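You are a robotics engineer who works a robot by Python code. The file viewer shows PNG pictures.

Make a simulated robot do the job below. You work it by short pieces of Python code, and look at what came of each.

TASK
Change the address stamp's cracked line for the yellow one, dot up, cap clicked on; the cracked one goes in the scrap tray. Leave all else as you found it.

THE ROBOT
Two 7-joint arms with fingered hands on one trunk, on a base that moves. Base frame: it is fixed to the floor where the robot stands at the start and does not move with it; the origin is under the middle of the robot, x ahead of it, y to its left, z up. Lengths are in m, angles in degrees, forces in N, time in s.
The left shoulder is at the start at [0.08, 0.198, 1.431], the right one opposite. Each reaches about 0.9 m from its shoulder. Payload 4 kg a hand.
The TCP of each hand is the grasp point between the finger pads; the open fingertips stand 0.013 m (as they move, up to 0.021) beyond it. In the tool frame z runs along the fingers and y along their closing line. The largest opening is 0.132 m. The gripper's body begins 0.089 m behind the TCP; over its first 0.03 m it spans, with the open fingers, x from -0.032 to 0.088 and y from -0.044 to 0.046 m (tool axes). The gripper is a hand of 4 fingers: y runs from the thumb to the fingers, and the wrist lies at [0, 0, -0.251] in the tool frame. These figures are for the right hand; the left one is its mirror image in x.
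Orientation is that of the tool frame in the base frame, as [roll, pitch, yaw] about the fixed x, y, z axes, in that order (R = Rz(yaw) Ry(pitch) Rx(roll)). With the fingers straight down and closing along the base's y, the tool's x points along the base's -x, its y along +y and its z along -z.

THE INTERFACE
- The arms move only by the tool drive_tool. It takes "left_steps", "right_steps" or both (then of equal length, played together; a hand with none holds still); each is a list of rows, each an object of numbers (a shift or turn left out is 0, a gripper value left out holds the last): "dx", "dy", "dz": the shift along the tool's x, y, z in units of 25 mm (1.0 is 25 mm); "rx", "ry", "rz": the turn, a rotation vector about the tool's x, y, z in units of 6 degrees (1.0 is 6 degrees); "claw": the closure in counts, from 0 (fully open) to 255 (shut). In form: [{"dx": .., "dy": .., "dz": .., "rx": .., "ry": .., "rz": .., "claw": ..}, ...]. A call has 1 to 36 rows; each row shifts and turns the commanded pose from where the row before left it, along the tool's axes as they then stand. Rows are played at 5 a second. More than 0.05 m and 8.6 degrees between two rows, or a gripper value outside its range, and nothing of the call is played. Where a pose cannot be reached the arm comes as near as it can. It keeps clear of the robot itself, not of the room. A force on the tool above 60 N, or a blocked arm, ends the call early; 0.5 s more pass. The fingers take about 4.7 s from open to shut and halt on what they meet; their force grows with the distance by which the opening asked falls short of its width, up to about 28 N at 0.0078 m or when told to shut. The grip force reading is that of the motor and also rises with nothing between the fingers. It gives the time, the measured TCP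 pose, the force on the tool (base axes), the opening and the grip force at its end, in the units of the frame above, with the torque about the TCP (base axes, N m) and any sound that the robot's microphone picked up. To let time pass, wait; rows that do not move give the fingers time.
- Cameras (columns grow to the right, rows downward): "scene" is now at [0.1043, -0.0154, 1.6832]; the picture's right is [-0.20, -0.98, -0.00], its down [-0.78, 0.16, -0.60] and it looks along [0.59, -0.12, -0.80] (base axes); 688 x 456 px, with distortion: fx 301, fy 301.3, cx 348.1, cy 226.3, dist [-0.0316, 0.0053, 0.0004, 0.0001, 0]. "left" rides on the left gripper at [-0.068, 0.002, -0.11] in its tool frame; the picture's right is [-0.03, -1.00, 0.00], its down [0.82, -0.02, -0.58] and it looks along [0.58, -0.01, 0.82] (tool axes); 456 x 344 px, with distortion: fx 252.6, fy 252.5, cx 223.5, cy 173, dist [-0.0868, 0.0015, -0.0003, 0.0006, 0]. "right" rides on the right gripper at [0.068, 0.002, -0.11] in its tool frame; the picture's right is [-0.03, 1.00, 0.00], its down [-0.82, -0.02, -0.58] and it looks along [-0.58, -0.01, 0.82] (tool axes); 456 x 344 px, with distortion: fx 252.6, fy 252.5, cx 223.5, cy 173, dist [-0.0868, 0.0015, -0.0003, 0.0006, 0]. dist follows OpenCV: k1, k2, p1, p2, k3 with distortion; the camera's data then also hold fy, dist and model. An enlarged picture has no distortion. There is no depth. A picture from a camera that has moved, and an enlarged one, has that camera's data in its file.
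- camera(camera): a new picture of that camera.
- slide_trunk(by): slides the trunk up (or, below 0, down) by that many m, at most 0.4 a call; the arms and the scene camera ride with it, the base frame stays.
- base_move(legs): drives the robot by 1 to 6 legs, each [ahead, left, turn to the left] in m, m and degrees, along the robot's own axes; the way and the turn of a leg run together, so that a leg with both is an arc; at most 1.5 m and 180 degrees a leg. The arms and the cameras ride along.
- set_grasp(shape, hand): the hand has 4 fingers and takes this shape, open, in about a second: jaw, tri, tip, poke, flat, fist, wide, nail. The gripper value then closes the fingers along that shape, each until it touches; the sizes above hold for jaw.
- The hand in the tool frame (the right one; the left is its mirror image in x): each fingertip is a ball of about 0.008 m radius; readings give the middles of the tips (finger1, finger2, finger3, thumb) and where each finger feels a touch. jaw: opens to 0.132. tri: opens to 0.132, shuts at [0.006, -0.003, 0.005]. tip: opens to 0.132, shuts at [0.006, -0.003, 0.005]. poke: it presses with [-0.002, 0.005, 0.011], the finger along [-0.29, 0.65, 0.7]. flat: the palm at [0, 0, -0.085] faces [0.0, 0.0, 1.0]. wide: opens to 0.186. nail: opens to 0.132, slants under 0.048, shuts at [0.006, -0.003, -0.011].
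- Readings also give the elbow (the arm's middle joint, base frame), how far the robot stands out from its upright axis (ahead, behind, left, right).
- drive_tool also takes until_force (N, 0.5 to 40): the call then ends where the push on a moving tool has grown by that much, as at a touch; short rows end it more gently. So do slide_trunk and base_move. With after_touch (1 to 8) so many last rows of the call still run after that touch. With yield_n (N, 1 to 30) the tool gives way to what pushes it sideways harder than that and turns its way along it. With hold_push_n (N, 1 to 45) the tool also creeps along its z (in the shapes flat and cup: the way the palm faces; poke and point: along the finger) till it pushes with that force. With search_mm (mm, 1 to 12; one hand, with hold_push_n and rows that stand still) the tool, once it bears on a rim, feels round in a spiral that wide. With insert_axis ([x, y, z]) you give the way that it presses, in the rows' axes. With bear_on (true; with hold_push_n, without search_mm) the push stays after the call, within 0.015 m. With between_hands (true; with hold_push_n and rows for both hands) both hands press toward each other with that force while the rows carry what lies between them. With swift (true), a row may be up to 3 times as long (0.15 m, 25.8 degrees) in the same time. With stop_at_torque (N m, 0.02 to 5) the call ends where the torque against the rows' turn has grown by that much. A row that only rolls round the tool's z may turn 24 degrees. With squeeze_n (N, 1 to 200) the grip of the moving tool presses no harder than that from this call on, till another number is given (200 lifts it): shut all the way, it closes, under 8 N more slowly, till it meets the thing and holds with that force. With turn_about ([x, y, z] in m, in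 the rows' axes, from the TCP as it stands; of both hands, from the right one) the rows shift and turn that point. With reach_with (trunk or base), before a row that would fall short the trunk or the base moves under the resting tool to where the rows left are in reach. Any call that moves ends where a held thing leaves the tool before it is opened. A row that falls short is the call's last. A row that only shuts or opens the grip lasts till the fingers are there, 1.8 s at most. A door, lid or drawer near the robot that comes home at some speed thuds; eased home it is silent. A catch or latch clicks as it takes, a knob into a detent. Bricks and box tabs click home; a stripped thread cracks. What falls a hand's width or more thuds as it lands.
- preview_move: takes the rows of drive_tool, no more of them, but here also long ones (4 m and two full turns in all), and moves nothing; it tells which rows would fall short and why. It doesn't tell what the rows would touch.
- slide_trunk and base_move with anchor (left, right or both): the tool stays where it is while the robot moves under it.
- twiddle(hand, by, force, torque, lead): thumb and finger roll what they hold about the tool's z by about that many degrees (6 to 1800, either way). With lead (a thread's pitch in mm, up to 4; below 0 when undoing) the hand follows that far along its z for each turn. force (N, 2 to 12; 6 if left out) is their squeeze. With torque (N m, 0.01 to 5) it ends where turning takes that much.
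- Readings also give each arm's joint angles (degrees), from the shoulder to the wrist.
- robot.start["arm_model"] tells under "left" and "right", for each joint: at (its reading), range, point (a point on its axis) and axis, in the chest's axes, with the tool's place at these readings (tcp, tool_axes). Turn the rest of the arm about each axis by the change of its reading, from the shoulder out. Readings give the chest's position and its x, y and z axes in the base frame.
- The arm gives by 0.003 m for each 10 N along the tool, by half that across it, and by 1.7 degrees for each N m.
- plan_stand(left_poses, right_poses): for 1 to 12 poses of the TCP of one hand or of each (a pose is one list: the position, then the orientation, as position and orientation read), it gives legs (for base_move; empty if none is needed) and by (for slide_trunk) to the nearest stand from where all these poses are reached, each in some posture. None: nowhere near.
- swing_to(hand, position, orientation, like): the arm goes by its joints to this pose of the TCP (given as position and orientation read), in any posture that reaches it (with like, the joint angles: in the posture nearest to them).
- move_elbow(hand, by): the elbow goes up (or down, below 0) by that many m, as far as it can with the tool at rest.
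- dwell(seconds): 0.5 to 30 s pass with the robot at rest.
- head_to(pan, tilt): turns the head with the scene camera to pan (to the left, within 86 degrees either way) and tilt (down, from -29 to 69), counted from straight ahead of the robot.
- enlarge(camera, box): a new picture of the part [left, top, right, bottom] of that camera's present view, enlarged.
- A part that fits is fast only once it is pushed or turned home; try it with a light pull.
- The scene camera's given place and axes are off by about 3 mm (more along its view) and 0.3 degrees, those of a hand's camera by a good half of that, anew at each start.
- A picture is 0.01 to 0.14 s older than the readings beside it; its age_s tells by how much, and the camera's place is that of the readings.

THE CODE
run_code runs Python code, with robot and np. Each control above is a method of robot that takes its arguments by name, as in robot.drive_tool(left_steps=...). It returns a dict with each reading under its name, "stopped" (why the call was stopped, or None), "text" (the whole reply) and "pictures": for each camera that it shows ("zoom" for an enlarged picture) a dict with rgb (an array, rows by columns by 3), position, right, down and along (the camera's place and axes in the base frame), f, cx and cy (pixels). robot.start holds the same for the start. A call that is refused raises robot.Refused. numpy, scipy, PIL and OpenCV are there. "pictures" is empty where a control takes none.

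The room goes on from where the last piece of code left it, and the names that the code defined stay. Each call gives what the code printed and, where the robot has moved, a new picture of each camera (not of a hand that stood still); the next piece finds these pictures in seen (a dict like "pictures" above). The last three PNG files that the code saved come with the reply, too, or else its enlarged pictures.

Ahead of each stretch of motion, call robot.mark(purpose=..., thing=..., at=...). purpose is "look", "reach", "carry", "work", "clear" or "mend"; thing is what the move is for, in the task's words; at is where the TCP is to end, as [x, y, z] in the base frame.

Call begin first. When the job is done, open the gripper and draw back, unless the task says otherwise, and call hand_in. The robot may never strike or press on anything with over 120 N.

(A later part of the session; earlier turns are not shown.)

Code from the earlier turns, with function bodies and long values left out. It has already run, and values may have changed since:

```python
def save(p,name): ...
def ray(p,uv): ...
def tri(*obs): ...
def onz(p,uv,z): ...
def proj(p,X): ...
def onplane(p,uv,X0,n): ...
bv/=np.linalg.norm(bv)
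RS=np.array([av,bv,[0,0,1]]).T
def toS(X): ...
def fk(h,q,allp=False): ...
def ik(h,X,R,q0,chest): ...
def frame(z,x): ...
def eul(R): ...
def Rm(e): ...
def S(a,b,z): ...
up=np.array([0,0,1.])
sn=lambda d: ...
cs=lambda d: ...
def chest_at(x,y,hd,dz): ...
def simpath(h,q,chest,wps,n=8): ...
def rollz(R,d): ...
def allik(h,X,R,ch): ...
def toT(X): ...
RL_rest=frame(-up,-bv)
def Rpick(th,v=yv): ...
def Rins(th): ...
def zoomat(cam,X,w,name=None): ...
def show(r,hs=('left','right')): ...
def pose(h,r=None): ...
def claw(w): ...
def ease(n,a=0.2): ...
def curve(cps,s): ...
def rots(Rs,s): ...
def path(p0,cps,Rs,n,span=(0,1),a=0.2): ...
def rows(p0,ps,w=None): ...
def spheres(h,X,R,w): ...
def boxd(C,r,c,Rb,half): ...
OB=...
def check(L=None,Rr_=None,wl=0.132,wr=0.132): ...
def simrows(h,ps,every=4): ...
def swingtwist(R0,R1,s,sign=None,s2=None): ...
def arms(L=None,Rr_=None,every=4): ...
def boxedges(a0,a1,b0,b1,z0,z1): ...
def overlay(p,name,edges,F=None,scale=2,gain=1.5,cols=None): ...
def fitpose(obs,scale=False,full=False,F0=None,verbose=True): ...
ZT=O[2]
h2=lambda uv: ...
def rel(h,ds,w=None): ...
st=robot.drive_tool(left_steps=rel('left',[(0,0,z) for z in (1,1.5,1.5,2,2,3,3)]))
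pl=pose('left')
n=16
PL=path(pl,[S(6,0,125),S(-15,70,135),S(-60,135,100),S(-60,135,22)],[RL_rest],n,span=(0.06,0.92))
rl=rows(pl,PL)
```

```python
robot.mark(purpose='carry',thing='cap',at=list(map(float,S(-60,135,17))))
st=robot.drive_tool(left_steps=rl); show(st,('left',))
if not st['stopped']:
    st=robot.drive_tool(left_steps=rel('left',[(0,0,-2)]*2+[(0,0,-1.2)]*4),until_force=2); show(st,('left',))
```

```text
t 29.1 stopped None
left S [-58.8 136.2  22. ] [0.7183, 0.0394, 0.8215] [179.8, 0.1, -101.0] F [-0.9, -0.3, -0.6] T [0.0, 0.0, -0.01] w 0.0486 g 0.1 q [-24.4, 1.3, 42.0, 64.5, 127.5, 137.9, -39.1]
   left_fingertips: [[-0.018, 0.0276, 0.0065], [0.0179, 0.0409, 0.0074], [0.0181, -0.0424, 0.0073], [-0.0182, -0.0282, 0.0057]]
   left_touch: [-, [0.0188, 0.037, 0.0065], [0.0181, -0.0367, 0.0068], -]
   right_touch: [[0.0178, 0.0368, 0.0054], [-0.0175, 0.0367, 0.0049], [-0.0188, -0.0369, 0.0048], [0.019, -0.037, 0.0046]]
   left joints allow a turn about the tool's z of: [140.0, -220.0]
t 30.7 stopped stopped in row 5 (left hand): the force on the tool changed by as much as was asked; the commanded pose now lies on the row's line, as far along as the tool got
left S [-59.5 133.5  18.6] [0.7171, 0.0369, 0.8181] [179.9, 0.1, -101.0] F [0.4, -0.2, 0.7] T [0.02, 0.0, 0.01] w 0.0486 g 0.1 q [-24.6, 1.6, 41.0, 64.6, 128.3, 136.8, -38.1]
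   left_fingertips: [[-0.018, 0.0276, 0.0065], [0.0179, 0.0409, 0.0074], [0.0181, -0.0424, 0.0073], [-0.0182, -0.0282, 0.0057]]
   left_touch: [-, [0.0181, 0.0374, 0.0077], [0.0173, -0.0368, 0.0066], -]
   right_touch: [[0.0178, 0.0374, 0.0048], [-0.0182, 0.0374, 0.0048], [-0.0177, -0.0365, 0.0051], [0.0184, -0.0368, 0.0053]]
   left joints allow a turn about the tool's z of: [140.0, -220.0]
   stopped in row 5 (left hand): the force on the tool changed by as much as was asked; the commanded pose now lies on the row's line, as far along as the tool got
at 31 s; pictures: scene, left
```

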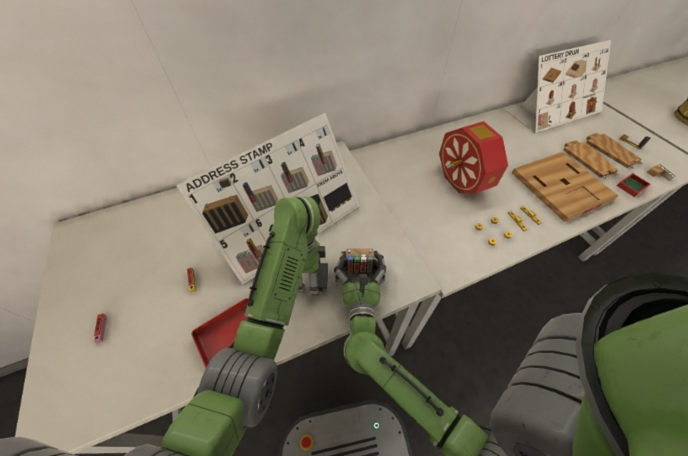

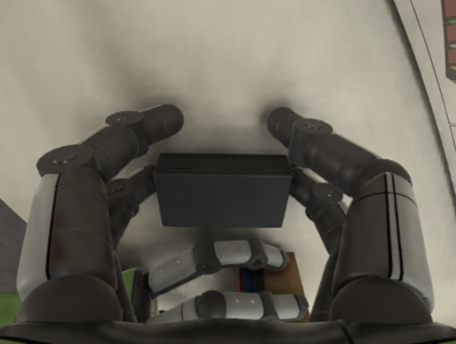

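```python
st_rest=st
zs3=zoomat('scene',S(-22,0,60),48); overlay(zs3,'a.png',[])
zs4=zoomat('scene',S(-25,-22,66),28); overlay(zs4,'b.png',[])
zr3=zoomat('right',S(-30,-18,66),130); overlay(zr3,'c.png',[])
```

```text
at 34 s; pictures: a.png, b.png, c.png
```

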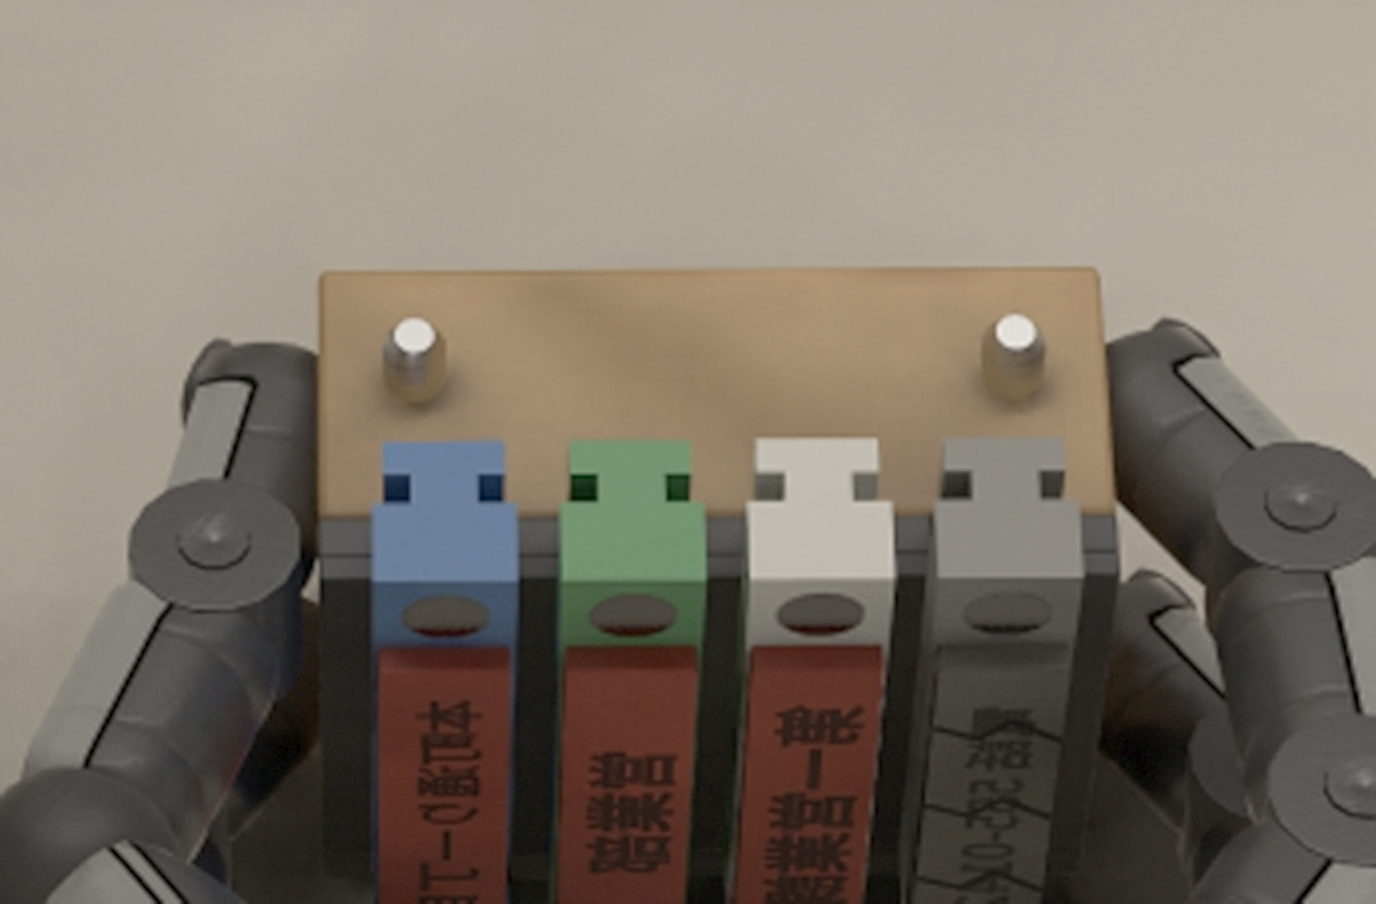

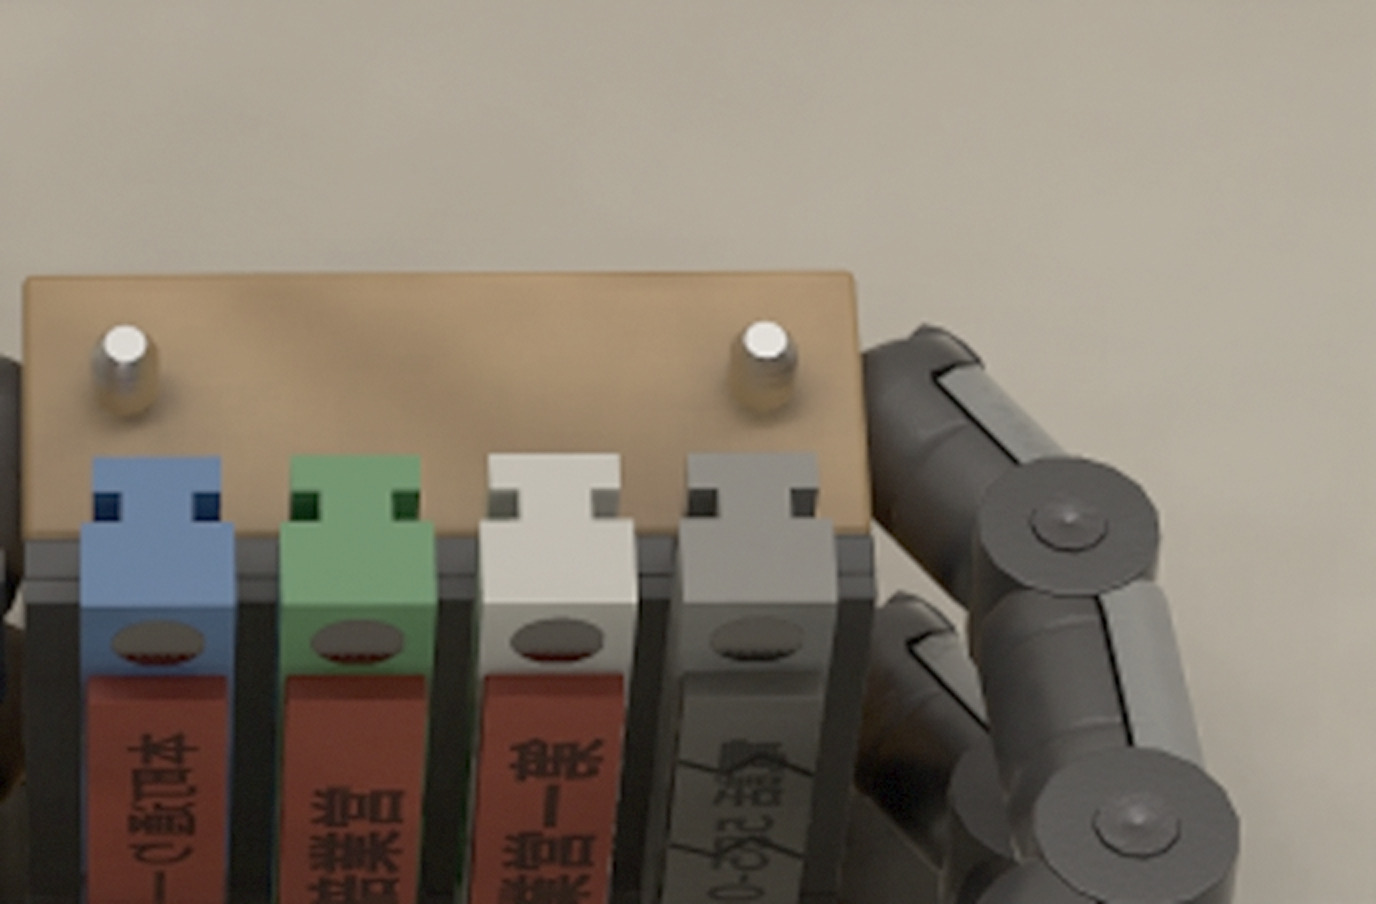

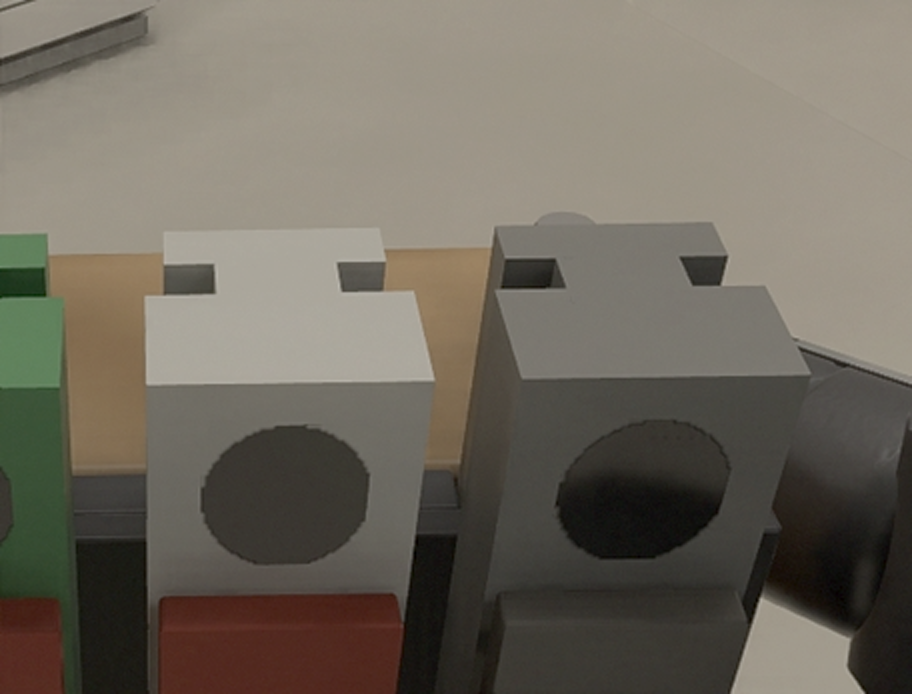

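```python
zz=lambda z:ZT+z/1000
c=[toS(onz(zs3,h2(uv),zz(58.3))) for uv in [(319,271),(1099,266),(1114,513),(318,518),(1116,549),(1118,572)]]; print(np.array(c))
bias=(c[0]+c[1])/2; bias[2]=0
for k,uv,z in [('tongueBL',(944,438),74.5),('tongueBR',(1064,438),74.5),('tongueFR',(1066,470),74.5),('neckL',(971,471),74.5),('neckR',(1040,471),74.5),('bodyBR',(1080,500),74.5),('bodyFR',(1083,576),74.5),('bodyFL',(937,577),74.5),('pegbasefront',(1014,402),58.3),('pegL',(983,370),58.3),('pegtop',(1015,331),66),('peg2top',(414,335),66),('pegbasefront2',(416,405),58.3)]:
    print(k,toS(onz(zs3,h2(uv),zz(z)))-bias)
print('right cam')
for k,uv,z in [('tongueBL',(495,226),74.5),('tongueBR',(712,222),74.5),('tongueFR',(726,254),74.5),('neckL',(556,259),74.5),('neckR',(681,256),74.5),('bodyBR',(765,286),74.5),('bodyFR',(809,375),74.5),('bodyFL',(523,379),74.5),('woodback',(440,248),58.3),('woodfront',(440,470),58.3),('railmid',(440,507),58.3),('railfront',(440,534),58.3),('pegtopback',(565,212),66)]:
    print(k,toS(onz(zr3,h2(uv),zz(z))))
print('DIP',toS(onz(zs3,h2((1302,506)),zz(60.5)))-bias,toS(onz(zs3,h2((214,544)),zz(60.5)))-bias,'PIP',toS(onz(zs4,h2((1137,826)),zz(66.5)))-bias)
X,R=pose('right'); print([toS(X+R@np.array(t)) for t in st['right_fingertips']])
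```

```text
[[  0.5723  35.8603  58.3   ]
 [  0.4836 -37.4722  58.3   ]
 [-26.436  -37.2555  58.3   ]
 [-26.3254  36.0745  58.3   ]
 [-30.2691 -37.2076  58.3   ]
 [-32.7069 -37.2433  58.3   ]]
tongueBL [-28.6409 -19.8416  74.5   ]
tongueBR [-28.7363 -30.6974  74.5   ]
tongueFR [-32.1043 -30.6862  74.5   ]
neckL [-32.1339 -22.1092  74.5   ]
neckR [-32.1886 -28.3344  74.5   ]
bodyBR [-35.2553 -31.767   74.5   ]
bodyFR [-43.1438 -31.5774  74.5   ]
bodyFL [-43.1322 -18.5124  74.5   ]
pegbasefront [-14.9256 -27.8764  58.3   ]
pegL [-11.4124 -25.1734  58.3   ]
pegtop [-11.9865 -27.6665  66.    ]
peg2top [-11.9331  27.8961  66.    ]
pegbasefront2 [-14.7632  27.718   58.3   ]
right cam
tongueBL [-30.8589 -19.1815  74.5   ]
tongueBR [-30.9448 -30.4255  74.5   ]
tongueFR [-34.4499 -30.2674  74.5   ]
neckL [-34.5876 -21.672   74.5   ]
neckR [-34.5576 -27.9757  74.5   ]
bodyBR [-37.8191 -31.3278  74.5   ]
bodyFR [-46.1637 -31.0948  74.5   ]
bodyFL [-45.9941 -18.0827  74.5   ]
woodback [ -0.9969 -22.1318  58.3   ]
woodfront [-28.917  -18.3715  58.3   ]
railmid [-32.716  -17.8599  58.3   ]
railfront [-35.3648 -17.5032  58.3   ]
pegtopback [-11.8265 -27.7366  66.    ]
DIP [-27.6843 -53.535   60.5   ] [-30.8433  46.411   60.5   ] PIP [-60.5042 -56.169   66.5   ]
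[array([-12.7465, -41.7663,  48.211 ]), array([-18.7072, -40.745 ,  13.1077]), array([-19.2823,  41.5529,  12.6861]), array([-12.6037,  41.7305,  47.2534])]
at 34 s; pictures: none, as the robot has not moved
```

```python
Lp=robot.camera(camera='left')['pictures']['left']; X,R=pose('left')
for k,uv,x in [('DIP',(131,116),-.0275),('PIP',(62,159),-.029),('DIPthumb',(313,123),-.0275)]:
    print(k,(onplane(Lp,uv,X+R[:,0]*x,R[:,0])-X)@R*1000)
Rp=robot.camera(camera='right')['pictures']['right']; X,R=pose('right')
for k,uv,x in [('DIP',(357,118),.0275),('PIP',(420,160),.029),('DIPthumb',(100,126),.0275)]:
    print(k,(onplane(Rp,uv,X+R[:,0]*x,R[:,0])-X)@R*1000)
z5=zoomat('scene',S(-80,30,70),130)
FT=lambda x,y,z:X+R@np.array([x,y,z])/1000
overlay(z5,'a.png',boxedges(50,88,-12,12,-130,-100),F=FT)
```

```text
DIP [-27.5     40.1502  -6.7711]
PIP [-29.      50.6814 -44.795 ]
DIPthumb [-27.5    -38.9671  -9.482 ]
DIP [ 27.5     53.2449 -16.2994]
PIP [ 29.      57.2555 -49.7382]
DIPthumb [ 27.5    -48.4463 -17.9051]
at 37 s; pictures: a.png
```

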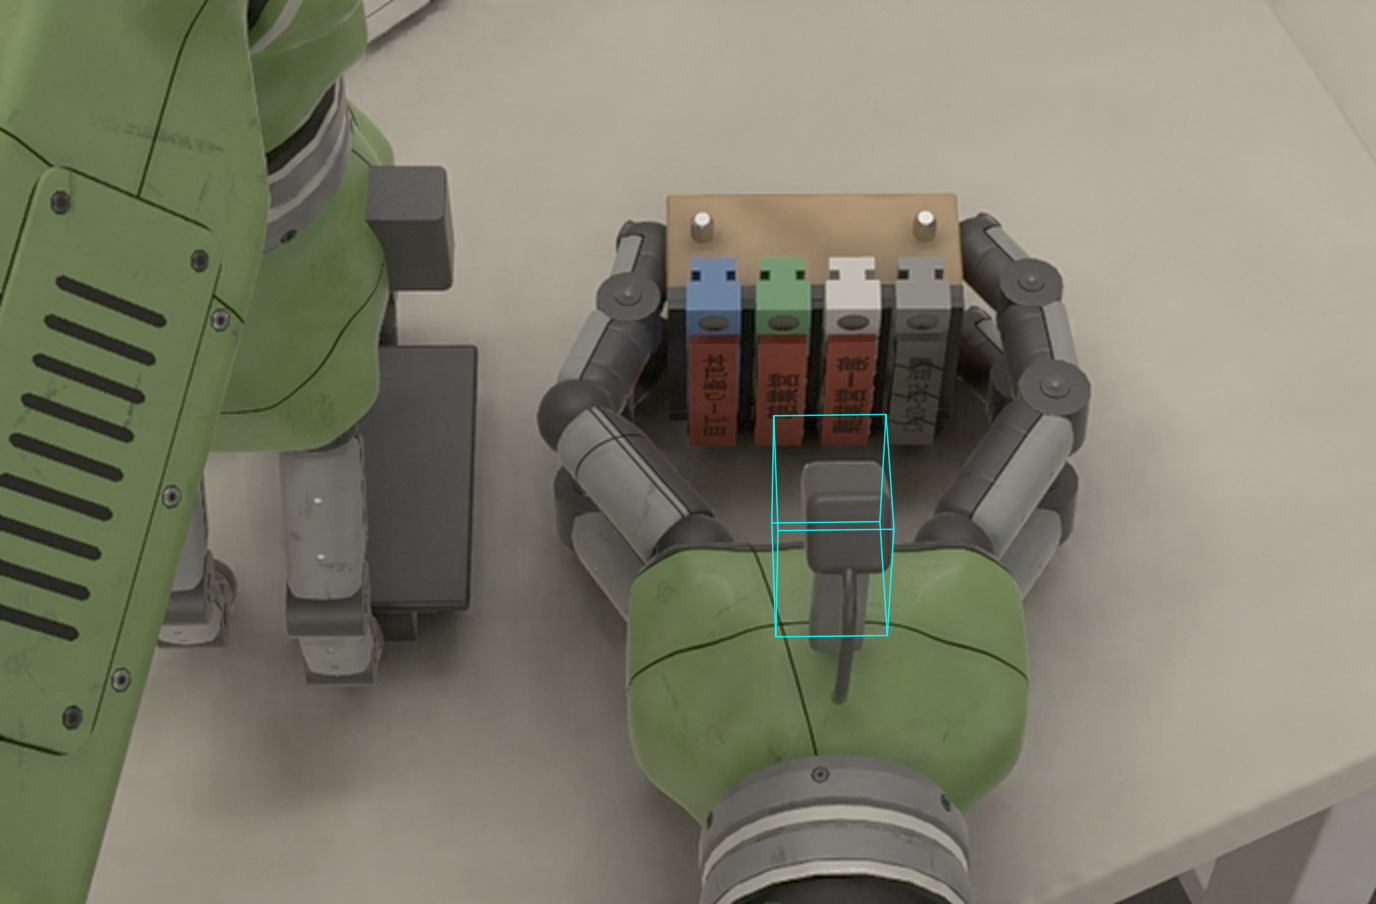

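```python
def spheres(h,X,R,w):
    s=[]; sg=1 if h=='right' else -1; y=w/2+0.008; yd=min(0.074,y+0.0125); yp=min(0.064,0.037+0.48*y)
    for x in (-.018,.018):
        for k in (-1,1):
            for (yy,zz_,r) in [(y,.005,.008),((y+yd)/2,-.004,.008),(yd,-.013,.0095),((yd+yp)/2,-.030,.0095),(yp,-.047,.011),((yp+.028)/2,-.068,.011)]: s.append((x,k*yy,zz_,r))
    for x in (-.012,.012):
        for yy in (-.023,0,.023):
            for zz_ in (-.108,-.125): s.append((x,yy,zz_,.024))
    s+=[(sg*.075,0,-.119,.017),(sg*.05,0,-.125,.014),(0,0,-.17,.04),(0,0,-.21,.05),(0,0,-.251,.06)]
    s=np.array(s); return X+s[:,:3]@R.T,s[:,3]
OB['stamp']=(S(-18,0,29),RS,np.array([.017,.037,.0292])); OB['lines']=(S(-38,0,41),RS,np.array([.009,.032,.034]))
OB['cap']=(S(-59.5,109,11),RS,np.array([.037,.020,.011]))
RL_line=frame(-up*cs(25)-bv*sn(25),-bv)
TIPA=np.array([-0.018,0,0.005]); TIPB=np.array([0.018,0,0.005])
pl=pose('left'); Xe=S(-36.8,-23,88)-RL_line@TIPA
PL=[pl]+path(pl,[S(-59,133,75),S(-45,70,135),Xe+[0,0,0.035],Xe],[RL_line],17,span=(0.1,0.95))
wl=[0.088]*5+[0.022]*13; wsim=[0.088]*5+list(np.maximum(0.022,0.088-0.0056*np.arange(13)))
check(PL[1:],None,wsim[1:],0.068)
rl=rows(pl,PL,wl); pv=robot.preview_move(left_steps=rl)['text']; print(pv)
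if pv.startswith('every'):
    robot.mark(purpose='clear',thing='cap',at=list(map(float,pl[0])))
    st=robot.drive_tool(left_steps=rl[:1]); show(st,('left',))
    if st['left_gripper_width']>0.08:
        robot.mark(purpose='reach',thing='cracked line',at=list(map(float,Xe)))
        st=robot.drive_tool(left_steps=rl[1:]); show(st,('left',))
```

```text
{'l_stamp': (22, 16), 'l_card': (29, 0), 'l_tray': (95, 0), 'l_table': (8, 0), 'l_lines': (8, 16), 'l_cap': (7, 0), 'hands': (15, 15)}
every row is in reach
left fingertips at the last pose, as now bent (base frame): [[0.682, -0.115, 0.886], [0.663, -0.145, 0.9], [0.745, -0.161, 0.9], [0.737, -0.125, 0.886]]
t 41.8 stopped None
left S [-59.5 133.5  18.6] [0.7171, 0.0369, 0.8181] [179.9, 0.1, -101.0] F [-0.2, 0.1, 0.2] T [-0.01, -0.02, 0.0] w 0.0872 g 0.1 q [-24.6, 1.6, 41.0, 64.5, 128.3, 136.8, -38.2]
   left_mean force: [-0.08, -0.15, -0.17]
   left_fingertips: [[-0.0177, 0.0516, 0.0043], [0.0178, 0.0526, 0.0053], [0.0186, -0.0528, 0.0057], [-0.0179, -0.0519, 0.0052]]
   right_mean force: [0.03, 0.07, -0.18]
   right_touch: [[0.0176, 0.0376, 0.0039], [-0.0178, 0.0368, 0.0051], [-0.0184, -0.0366, 0.0049], [0.0178, -0.0369, 0.0051]]
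   left joints allow a turn about the tool's z of: [140.0, -220.0]
t 45.5 stopped None
left S [-36.5 -35.1  99.8] [0.7075, -0.133, 0.8993] [179.7, -25.1, -100.7] F [0.5, -0.8, -0.2] T [0.0, 0.01, 0.01] w 0.0214 g 0.1 q [-31.1, 15.1, 33.5, 65.7, 156.6, 130.9, -19.3]
   left_fingertips: [[-0.0179, 0.0191, 0.0057], [0.0183, 0.0192, 0.0047], [0.0182, -0.019, 0.0049], [-0.018, -0.0191, 0.0057]]
   right_touch: [[0.0183, 0.0371, 0.0048], [-0.0186, 0.0378, 0.0039], [-0.0179, -0.0378, 0.0044], [0.0184, -0.0371, 0.0042]]
   left joints allow a turn about the tool's z of: [150.0, -190.0]
at 46 s; pictures: scene, left
```

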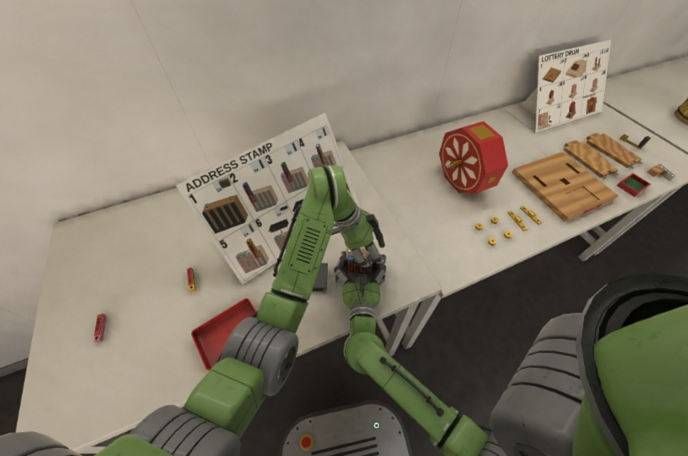

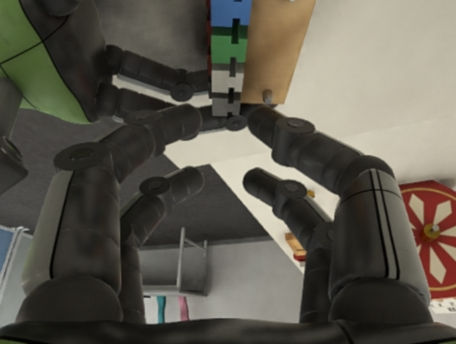

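```python
LINE=boxedges(-44.3,-29.3,-31.6,-18.4,74.3,74.3)
zl=zoomat('left',S(-30,-25,72),110); overlay(zl,'a.png',LINE+[((-13.3,-28,58.3),(-13.3,-28,66.3))])
zr=zoomat('right',S(-36,-22,75),200); overlay(zr,'b.png',LINE)
X,R=pose('left'); print([toS(X+R@np.array(t)) for t in st['left_fingertips']]); print([proj(zl,X+R@np.array(t))*2 for t in st['left_fingertips']]); print([proj(zr,X+R@np.array(t))*2 for t in st['left_fingertips']])
```

```text
[array([-55.7022, -21.4026,  87.1357]), array([-55.6327, -53.7599, 103.3978]), array([-17.4344, -53.6451, 102.9931]), array([-17.5032, -21.203 ,  86.9122])]
[array([ 41.5529, 482.5718]), array([ 67.9366, 966.7111]), array([608.431 , 974.2035]), array([669.114 , 495.3595])]
[array([523.1422, 339.2819]), array([1283.3134,   -5.6069]), array([ 887.4657, -118.6015]), array([409.5833, 134.2808])]
at 46 s; pictures: a.png, b.png
```

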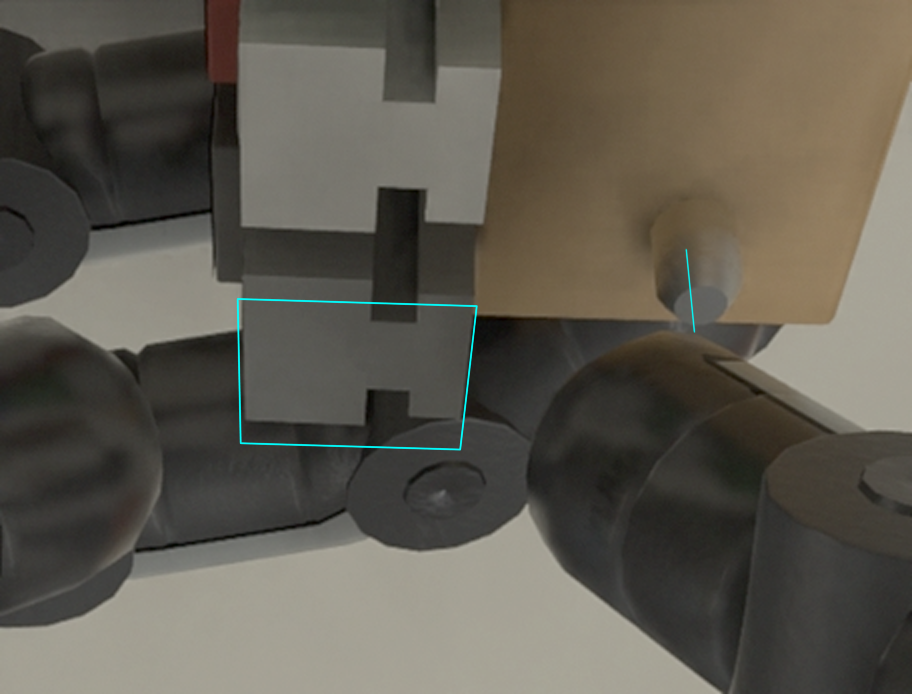

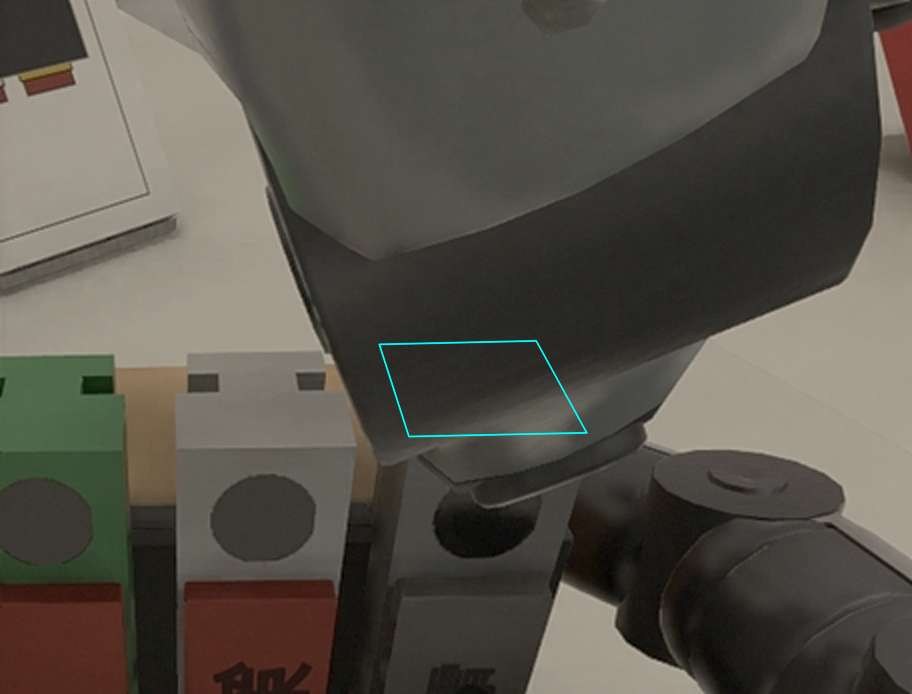

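```python
robot.mark(purpose='reach',thing='cracked line',at=list(map(float,pose('left')[0]+RS@np.array([-.8,-1.6,-16])/1000)))
st=robot.drive_tool(left_steps=rel('left',[(-.4,-.8,-4),(-.4,-.8,-4.5),(0,0,-3.5),(0,0,-2.5),(0,0,-1.5)],0.0185),until_force=3); show(st,('left',))
def tips(h='left'):
    X,R=pose(h); print('tips',np.array([toS(X+R@np.array(t)) for t in st[h+'_fingertips']]).round(1).tolist())
tips()
zl=zoomat('left',S(-30,-25,72),110); overlay(zl,'a.png',LINE)
zr=zoomat('right',S(-36,-22,70),200); overlay(zr,'b.png',LINE)
```

```text
t 46.8 stopped None
left S [-36.7 -38.1  84.3] [0.7067, -0.1359, 0.8838] [179.7, -25.1, -100.7] F [0.3, 0.2, 0.3] T [0.01, 0.0, 0.0] w 0.0181 g 0.0 q [-31.4, 15.1, 31.6, 65.5, 158.6, 127.4, -17.7]
   left_fingertips: [[-0.0179, 0.0163, 0.0052], [0.0185, 0.0164, 0.0045], [0.0186, -0.0169, 0.0045], [-0.0177, -0.0167, 0.0052]]
   right_touch: [[0.0176, 0.0369, 0.0051], [-0.0187, 0.0371, 0.0047], [-0.0182, -0.0371, 0.005], [0.0183, -0.0373, 0.0045]]
   left joints allow a turn about the tool's z of: [150.0, -190.0]
tips [[-53.1, -24.2, 72.1], [-53.1, -56.8, 88.2], [-19.8, -56.8, 88.0], [-20.1, -24.3, 72.0]]
at 47 s; pictures: scene, left, a.png, b.png
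```

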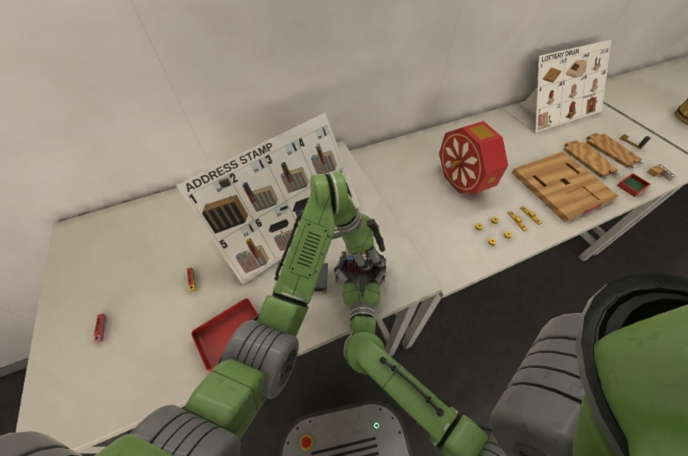

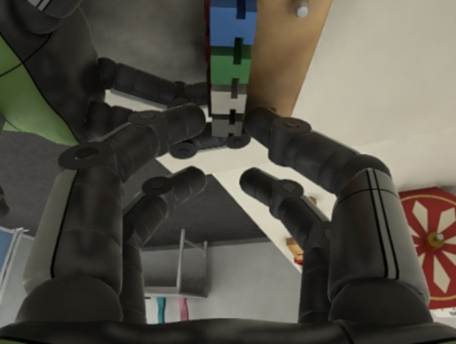

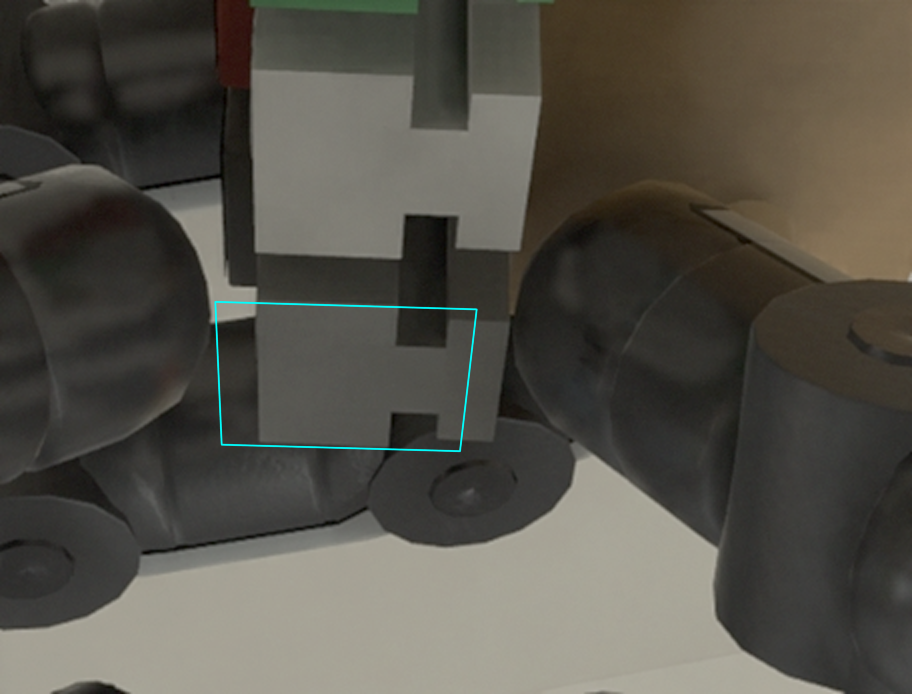

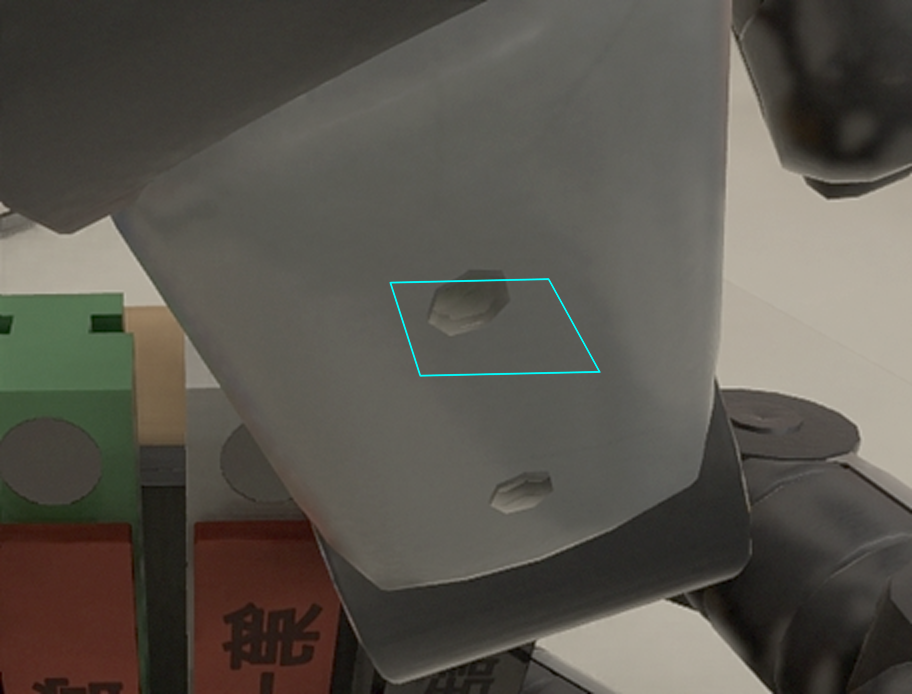

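```python
st=robot.drive_tool(left_steps=rel('left',[(0.5,0,-0.6),(0.5,0,-0.7),(0,0,0)],0.0),squeeze_n=14); show(st,('left',)); tips()
zl=zoomat('left',S(-30,-25,72),110); overlay(zl,'a.png',[])
```

```text
t 48.3 stopped None
left S [-36.2 -37.6  81.4] [0.7073, -0.1355, 0.8809] [179.8, -25.1, -100.7] F [0.5, -0.1, -0.8] T [0.0, 0.0, 0.0] w 0.0081 g 13.8 q [-31.3, 15.2, 31.4, 65.4, 158.8, 127.1, -17.6]
   left_fingertips: [[-0.0178, 0.0109, 0.0049], [0.0179, 0.0059, 0.0036], [0.0187, -0.0054, 0.0046], [-0.0179, -0.0146, 0.005]]
   left_touch: [[-0.0184, 0.0064, 0.0048], -, -, [-0.0182, -0.009, 0.0052]]
   right_touch: [[0.0181, 0.0369, 0.0055], [-0.0177, 0.0366, 0.0045], [-0.0181, -0.0366, 0.0045], [0.0184, -0.0369, 0.0055]]
   left joints allow a turn about the tool's z of: [150.0, -190.0]
tips [[-47.2, -23.6, 69.4], [-42.0, -55.4, 85.8], [-30.7, -56.5, 85.1], [-21.7, -23.5, 69.2]]
at 48 s; pictures: scene, left, a.png
```

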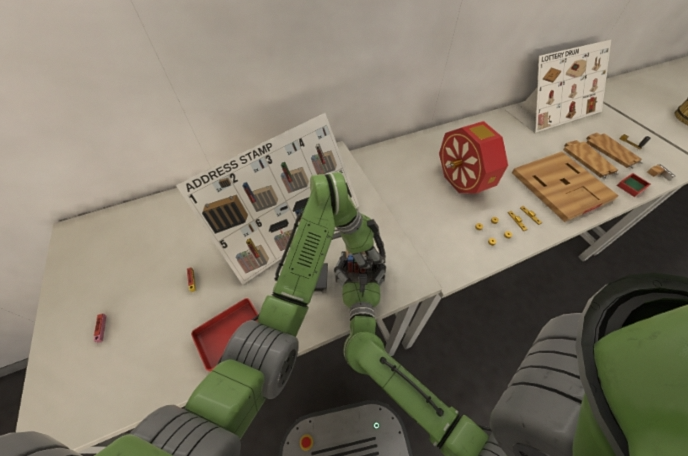

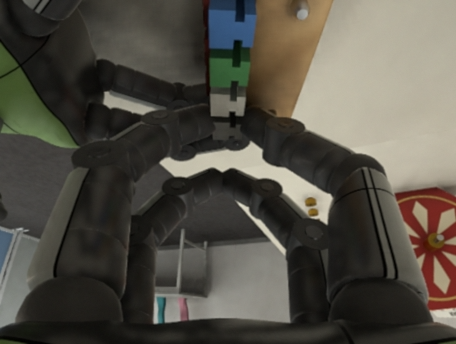

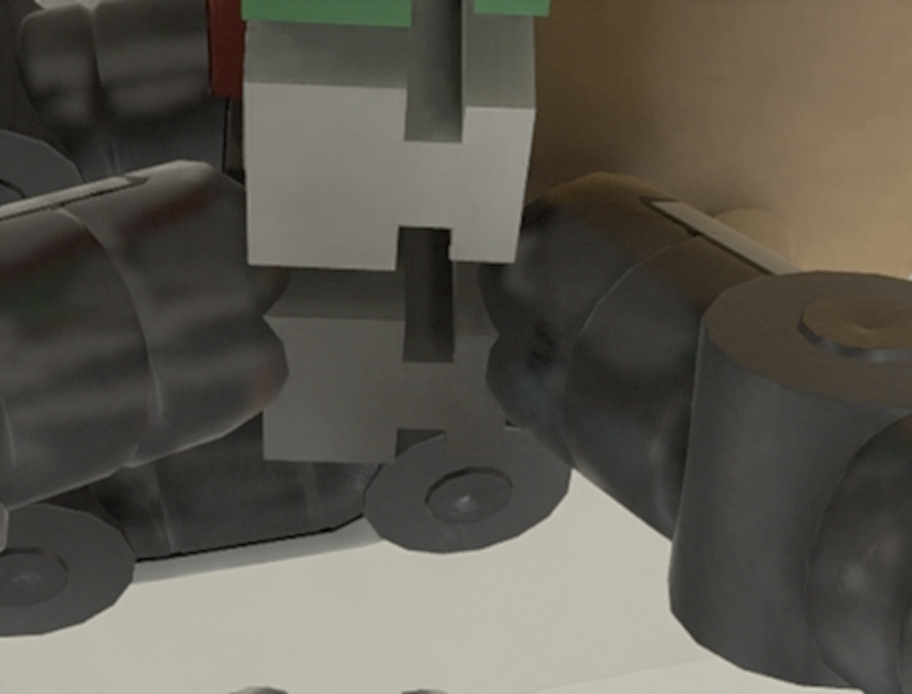

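```python
Xg,Rg=pose('left'); LINE_T=[(Rg.T@(S(-35,-24,z)-Xg)) for z in (73,5)]; print(LINE_T)
robot.mark(purpose='work',thing='cracked line',at=list(map(float,Xg+[0,0,0.062])))
st=robot.drive_tool(left_steps=rel('left',[(0.3,0,2),(0.3,0,4)]+[(0,0,5)]*11),until_force=12); show(st); tips()
zl=zoomat('left',S(-33,-25,80),200); overlay(zl,'a.png',[])
zr=zoomat('right',S(-36,-22,60),200); overlay(zr,'b.png',[])
```

```text
[array([-0.0159, -0.0013,  0.0018]), array([-0.0447, -0.0015,  0.0634])]
t 51.4 stopped None
left S [-34.9 -37.7 142.3] [0.7086, -0.1358, 0.9418] [179.8, -25.1, -100.7] F [0.9, 0.8, -0.9] T [0.01, 0.01, -0.03] w 0.0082 g 14.0 q [-31.3, 16.4, 38.2, 64.8, 151.5, 139.0, -22.5]
right S [-20.6   0.5  31.4] [0.7299, -0.101, 0.8309] [178.5, -80.2, -9.4] F [0.8, 0.0, 0.1] T [-0.01, 0.01, -0.02] w 0.0661 g 28.6 q [-33.7, -28.3, 15.3, 93.3, 80.5, 51.3, -9.8]
   left_fingertips: [[-0.0178, 0.0109, 0.0049], [0.0179, 0.0059, 0.0036], [0.0187, -0.0054, 0.0046], [-0.0179, -0.0146, 0.005]]
   left_touch: [[-0.0186, 0.0069, 0.0049], -, -, [-0.0175, -0.0091, 0.0047]]
   right_fingertips: [[0.0177, 0.0427, 0.0049], [-0.0179, 0.0415, 0.005], [-0.018, -0.0408, 0.0046], [0.0172, -0.0408, 0.0053]]
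   right_touch: [[0.0173, 0.0371, 0.0058], [-0.0178, 0.0366, 0.0057], [-0.018, -0.0373, 0.0057], [0.018, -0.0374, 0.0053]]
   left joints allow a turn about the tool's z of: [150.0, -200.0]
tips [[-45.9, -23.7, 130.3], [-40.7, -55.4, 146.7], [-29.4, -56.5, 146.0], [-20.4, -23.5, 130.1]]
at 51 s; pictures: scene, left, a.png, b.png
```

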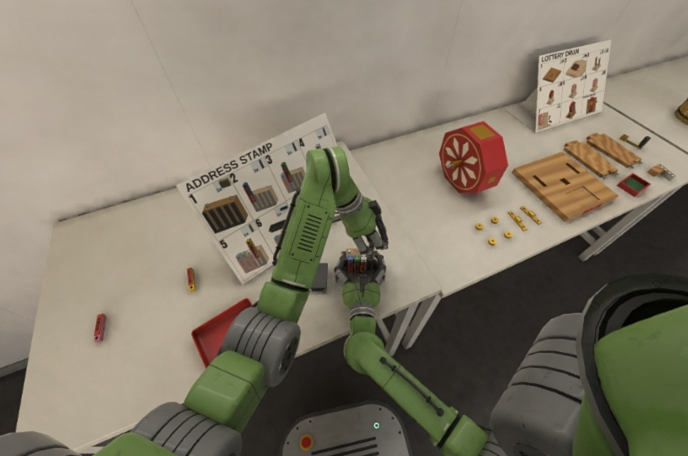

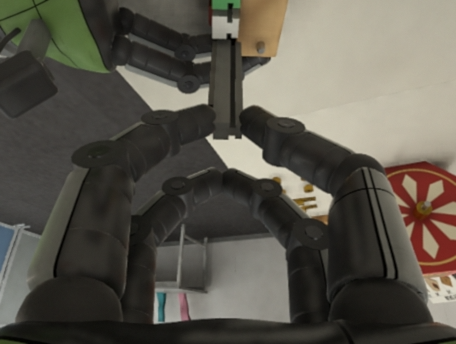

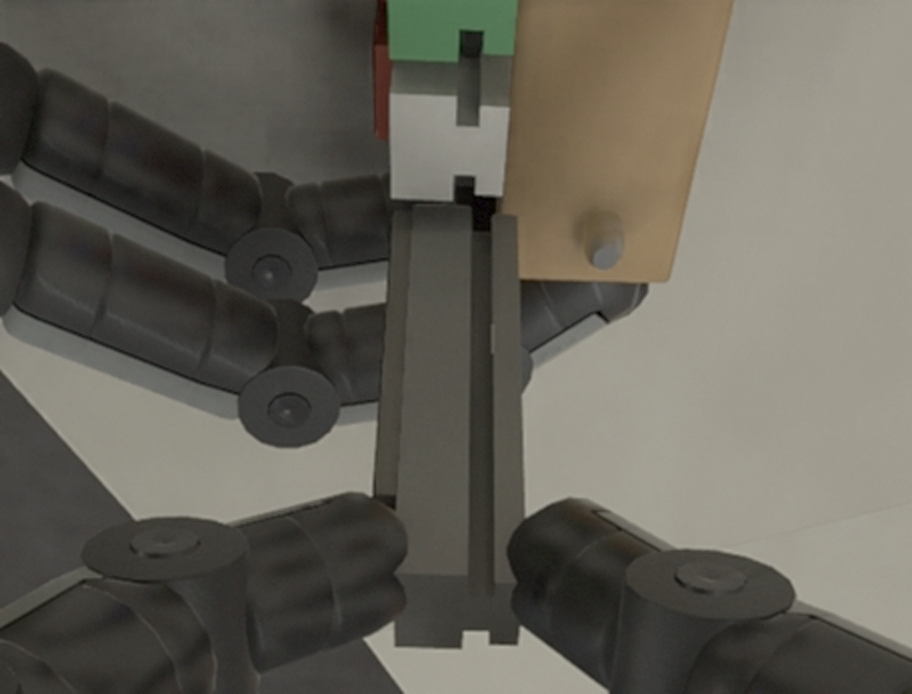

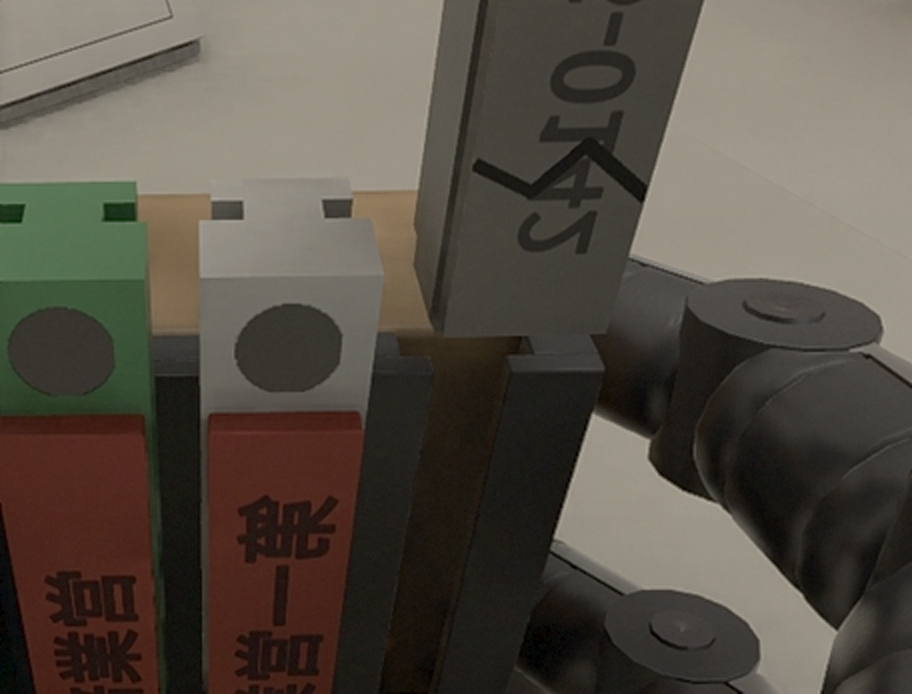

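```python
Sx=robot.camera(camera='scene')['pictures']['scene']
tc=np.array([0.606,0.240,0.0]); Rt=Rm([0,0,24])
OB.pop('tray',None)
for k,(dx,dy,hx,hy) in {'trN':(-.05,0,.002,.074),'trF':(.05,0,.002,.074),'trR':(0,-.072,.052,.002),'trL':(0,.072,.052,.002)}.items():
    OB[k]=(tc+Rt@[dx,dy,0.815],Rt,np.array([hx,hy,.016]))
hv=np.array([cs(104),sn(104),0]); R_tr=Rpick(38,hv)
top=tc-hv*0.016; Xe=top-R_tr@LINE_T[0]; Xe[2]+=0.803+0.006+0.005-(Xe+R_tr@LINE_T[1])[2]
print('top',Xe+R_tr@LINE_T[0],'bot',Xe+R_tr@LINE_T[1],'idle',Xe+R_tr@TIPB, Rt.T@(Xe+R_tr@LINE_T[1]-tc))
pl=pose('left'); n=20
PL=path(pl,[pl[0]+[0,0,0.05],[0.66,0.05,1.0],Xe+[0,0,0.11],Xe],[R_tr],n,span=(0.04,0.9))
check(PL,None,0.005,0.068); arms(PL,None)
print([toS(X+R@LINE_T[1]).round().tolist() for X,R in PL[:8]])
rl=rows(pl,PL); print(robot.preview_move(left_steps=rl)['text'])
zt=zoomat('scene',[0.606,0.24,0.81],110)
overlay(zt,'a.png',boxedges(-52,52,-74,74,830,830)+boxedges(-47,47,-69,69,802,802),F=lambda x,y,z:tc+Rt@np.array([x,y,z])/1000,scale=1)
```

```text
top [0.6099 0.2245 0.8448] bot [0.5954 0.2834 0.814 ] idle [0.6146 0.2001 0.8214] [0.008  0.0439 0.814 ]
{'l_stamp': (68, 0), 'l_card': (70, 19), 'l_table': (14, 19), 'l_lines': (51, 0), 'l_cap': (117, 19), 'l_trN': (6, 19), 'l_trF': (24, 19), 'l_trR': (6, 19), 'l_trL': (73, 19), 'hands': (44, 0)}
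0 [-31.  17.  39.  64. 151. 140. -23.]  [0.0, 0.0]
4 [-31.   5.  70.  47. 124. 161. -40.]  [0.0, 0.0]
7 [-29.  -9.  95.  30. 108. 164. -45.]  [11.1, 0.0]
8 [-28. -12.  95.  32. 104. 164. -46.]  [26.7, 0.0]
9 [-28. -16.  95.  35.  99. 164. -48.]  [38.7, 0.0]
10 [-27. -22.  95.  39.  94. 164. -49.]  [46.3, 0.0]
11 [-26. -27.  95.  44.  89. 164. -51.]  [49.5, 0.0]
12 [-25. -32.  95.  47.  84. 164. -52.]  [47.1, 0.0]
13 [-24. -35.  95.  47.  80. 164. -52.]  [37.6, 0.0]
14 [-24. -35.  95.  43.  77. 164. -50.]  [22.7, 0.0]
15 [-25. -34.  95.  37.  74. 164. -46.]  [4.9, 0.0]
16 [-26. -32.  89.  39.  75. 162. -43.]  [0.0, 0.0]
19 [-26. -29.  78.  45.  80. 157. -37.]  [0.0, 0.0]
arm gap (0.125, 19)
[[-34.0, -24.0, 70.0], [-35.0, -22.0, 81.0], [-40.0, -10.0, 97.0], [-51.0, 15.0, 111.0], [-66.0, 47.0, 121.0], [-81.0, 79.0, 126.0], [-96.0, 112.0, 130.0], [-111.0, 143.0, 132.0]]
left hand would fall short: row 8, 9, 10, 11, 12 (row 8: joint 3, 6 at its end (1 is at the shoulder); short by 0.017 m and 3.0 degrees; another posture of the arm reaches the last pose; with reach_with the robot looks for a place from which the rows are in reach)
left fingertips at the last pose, as now bent (base frame): [[0.597, 0.226, 0.844], [0.609, 0.199, 0.822], [0.619, 0.202, 0.822], [0.621, 0.232, 0.844]]
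at 51 s; pictures: scene, a.png
```

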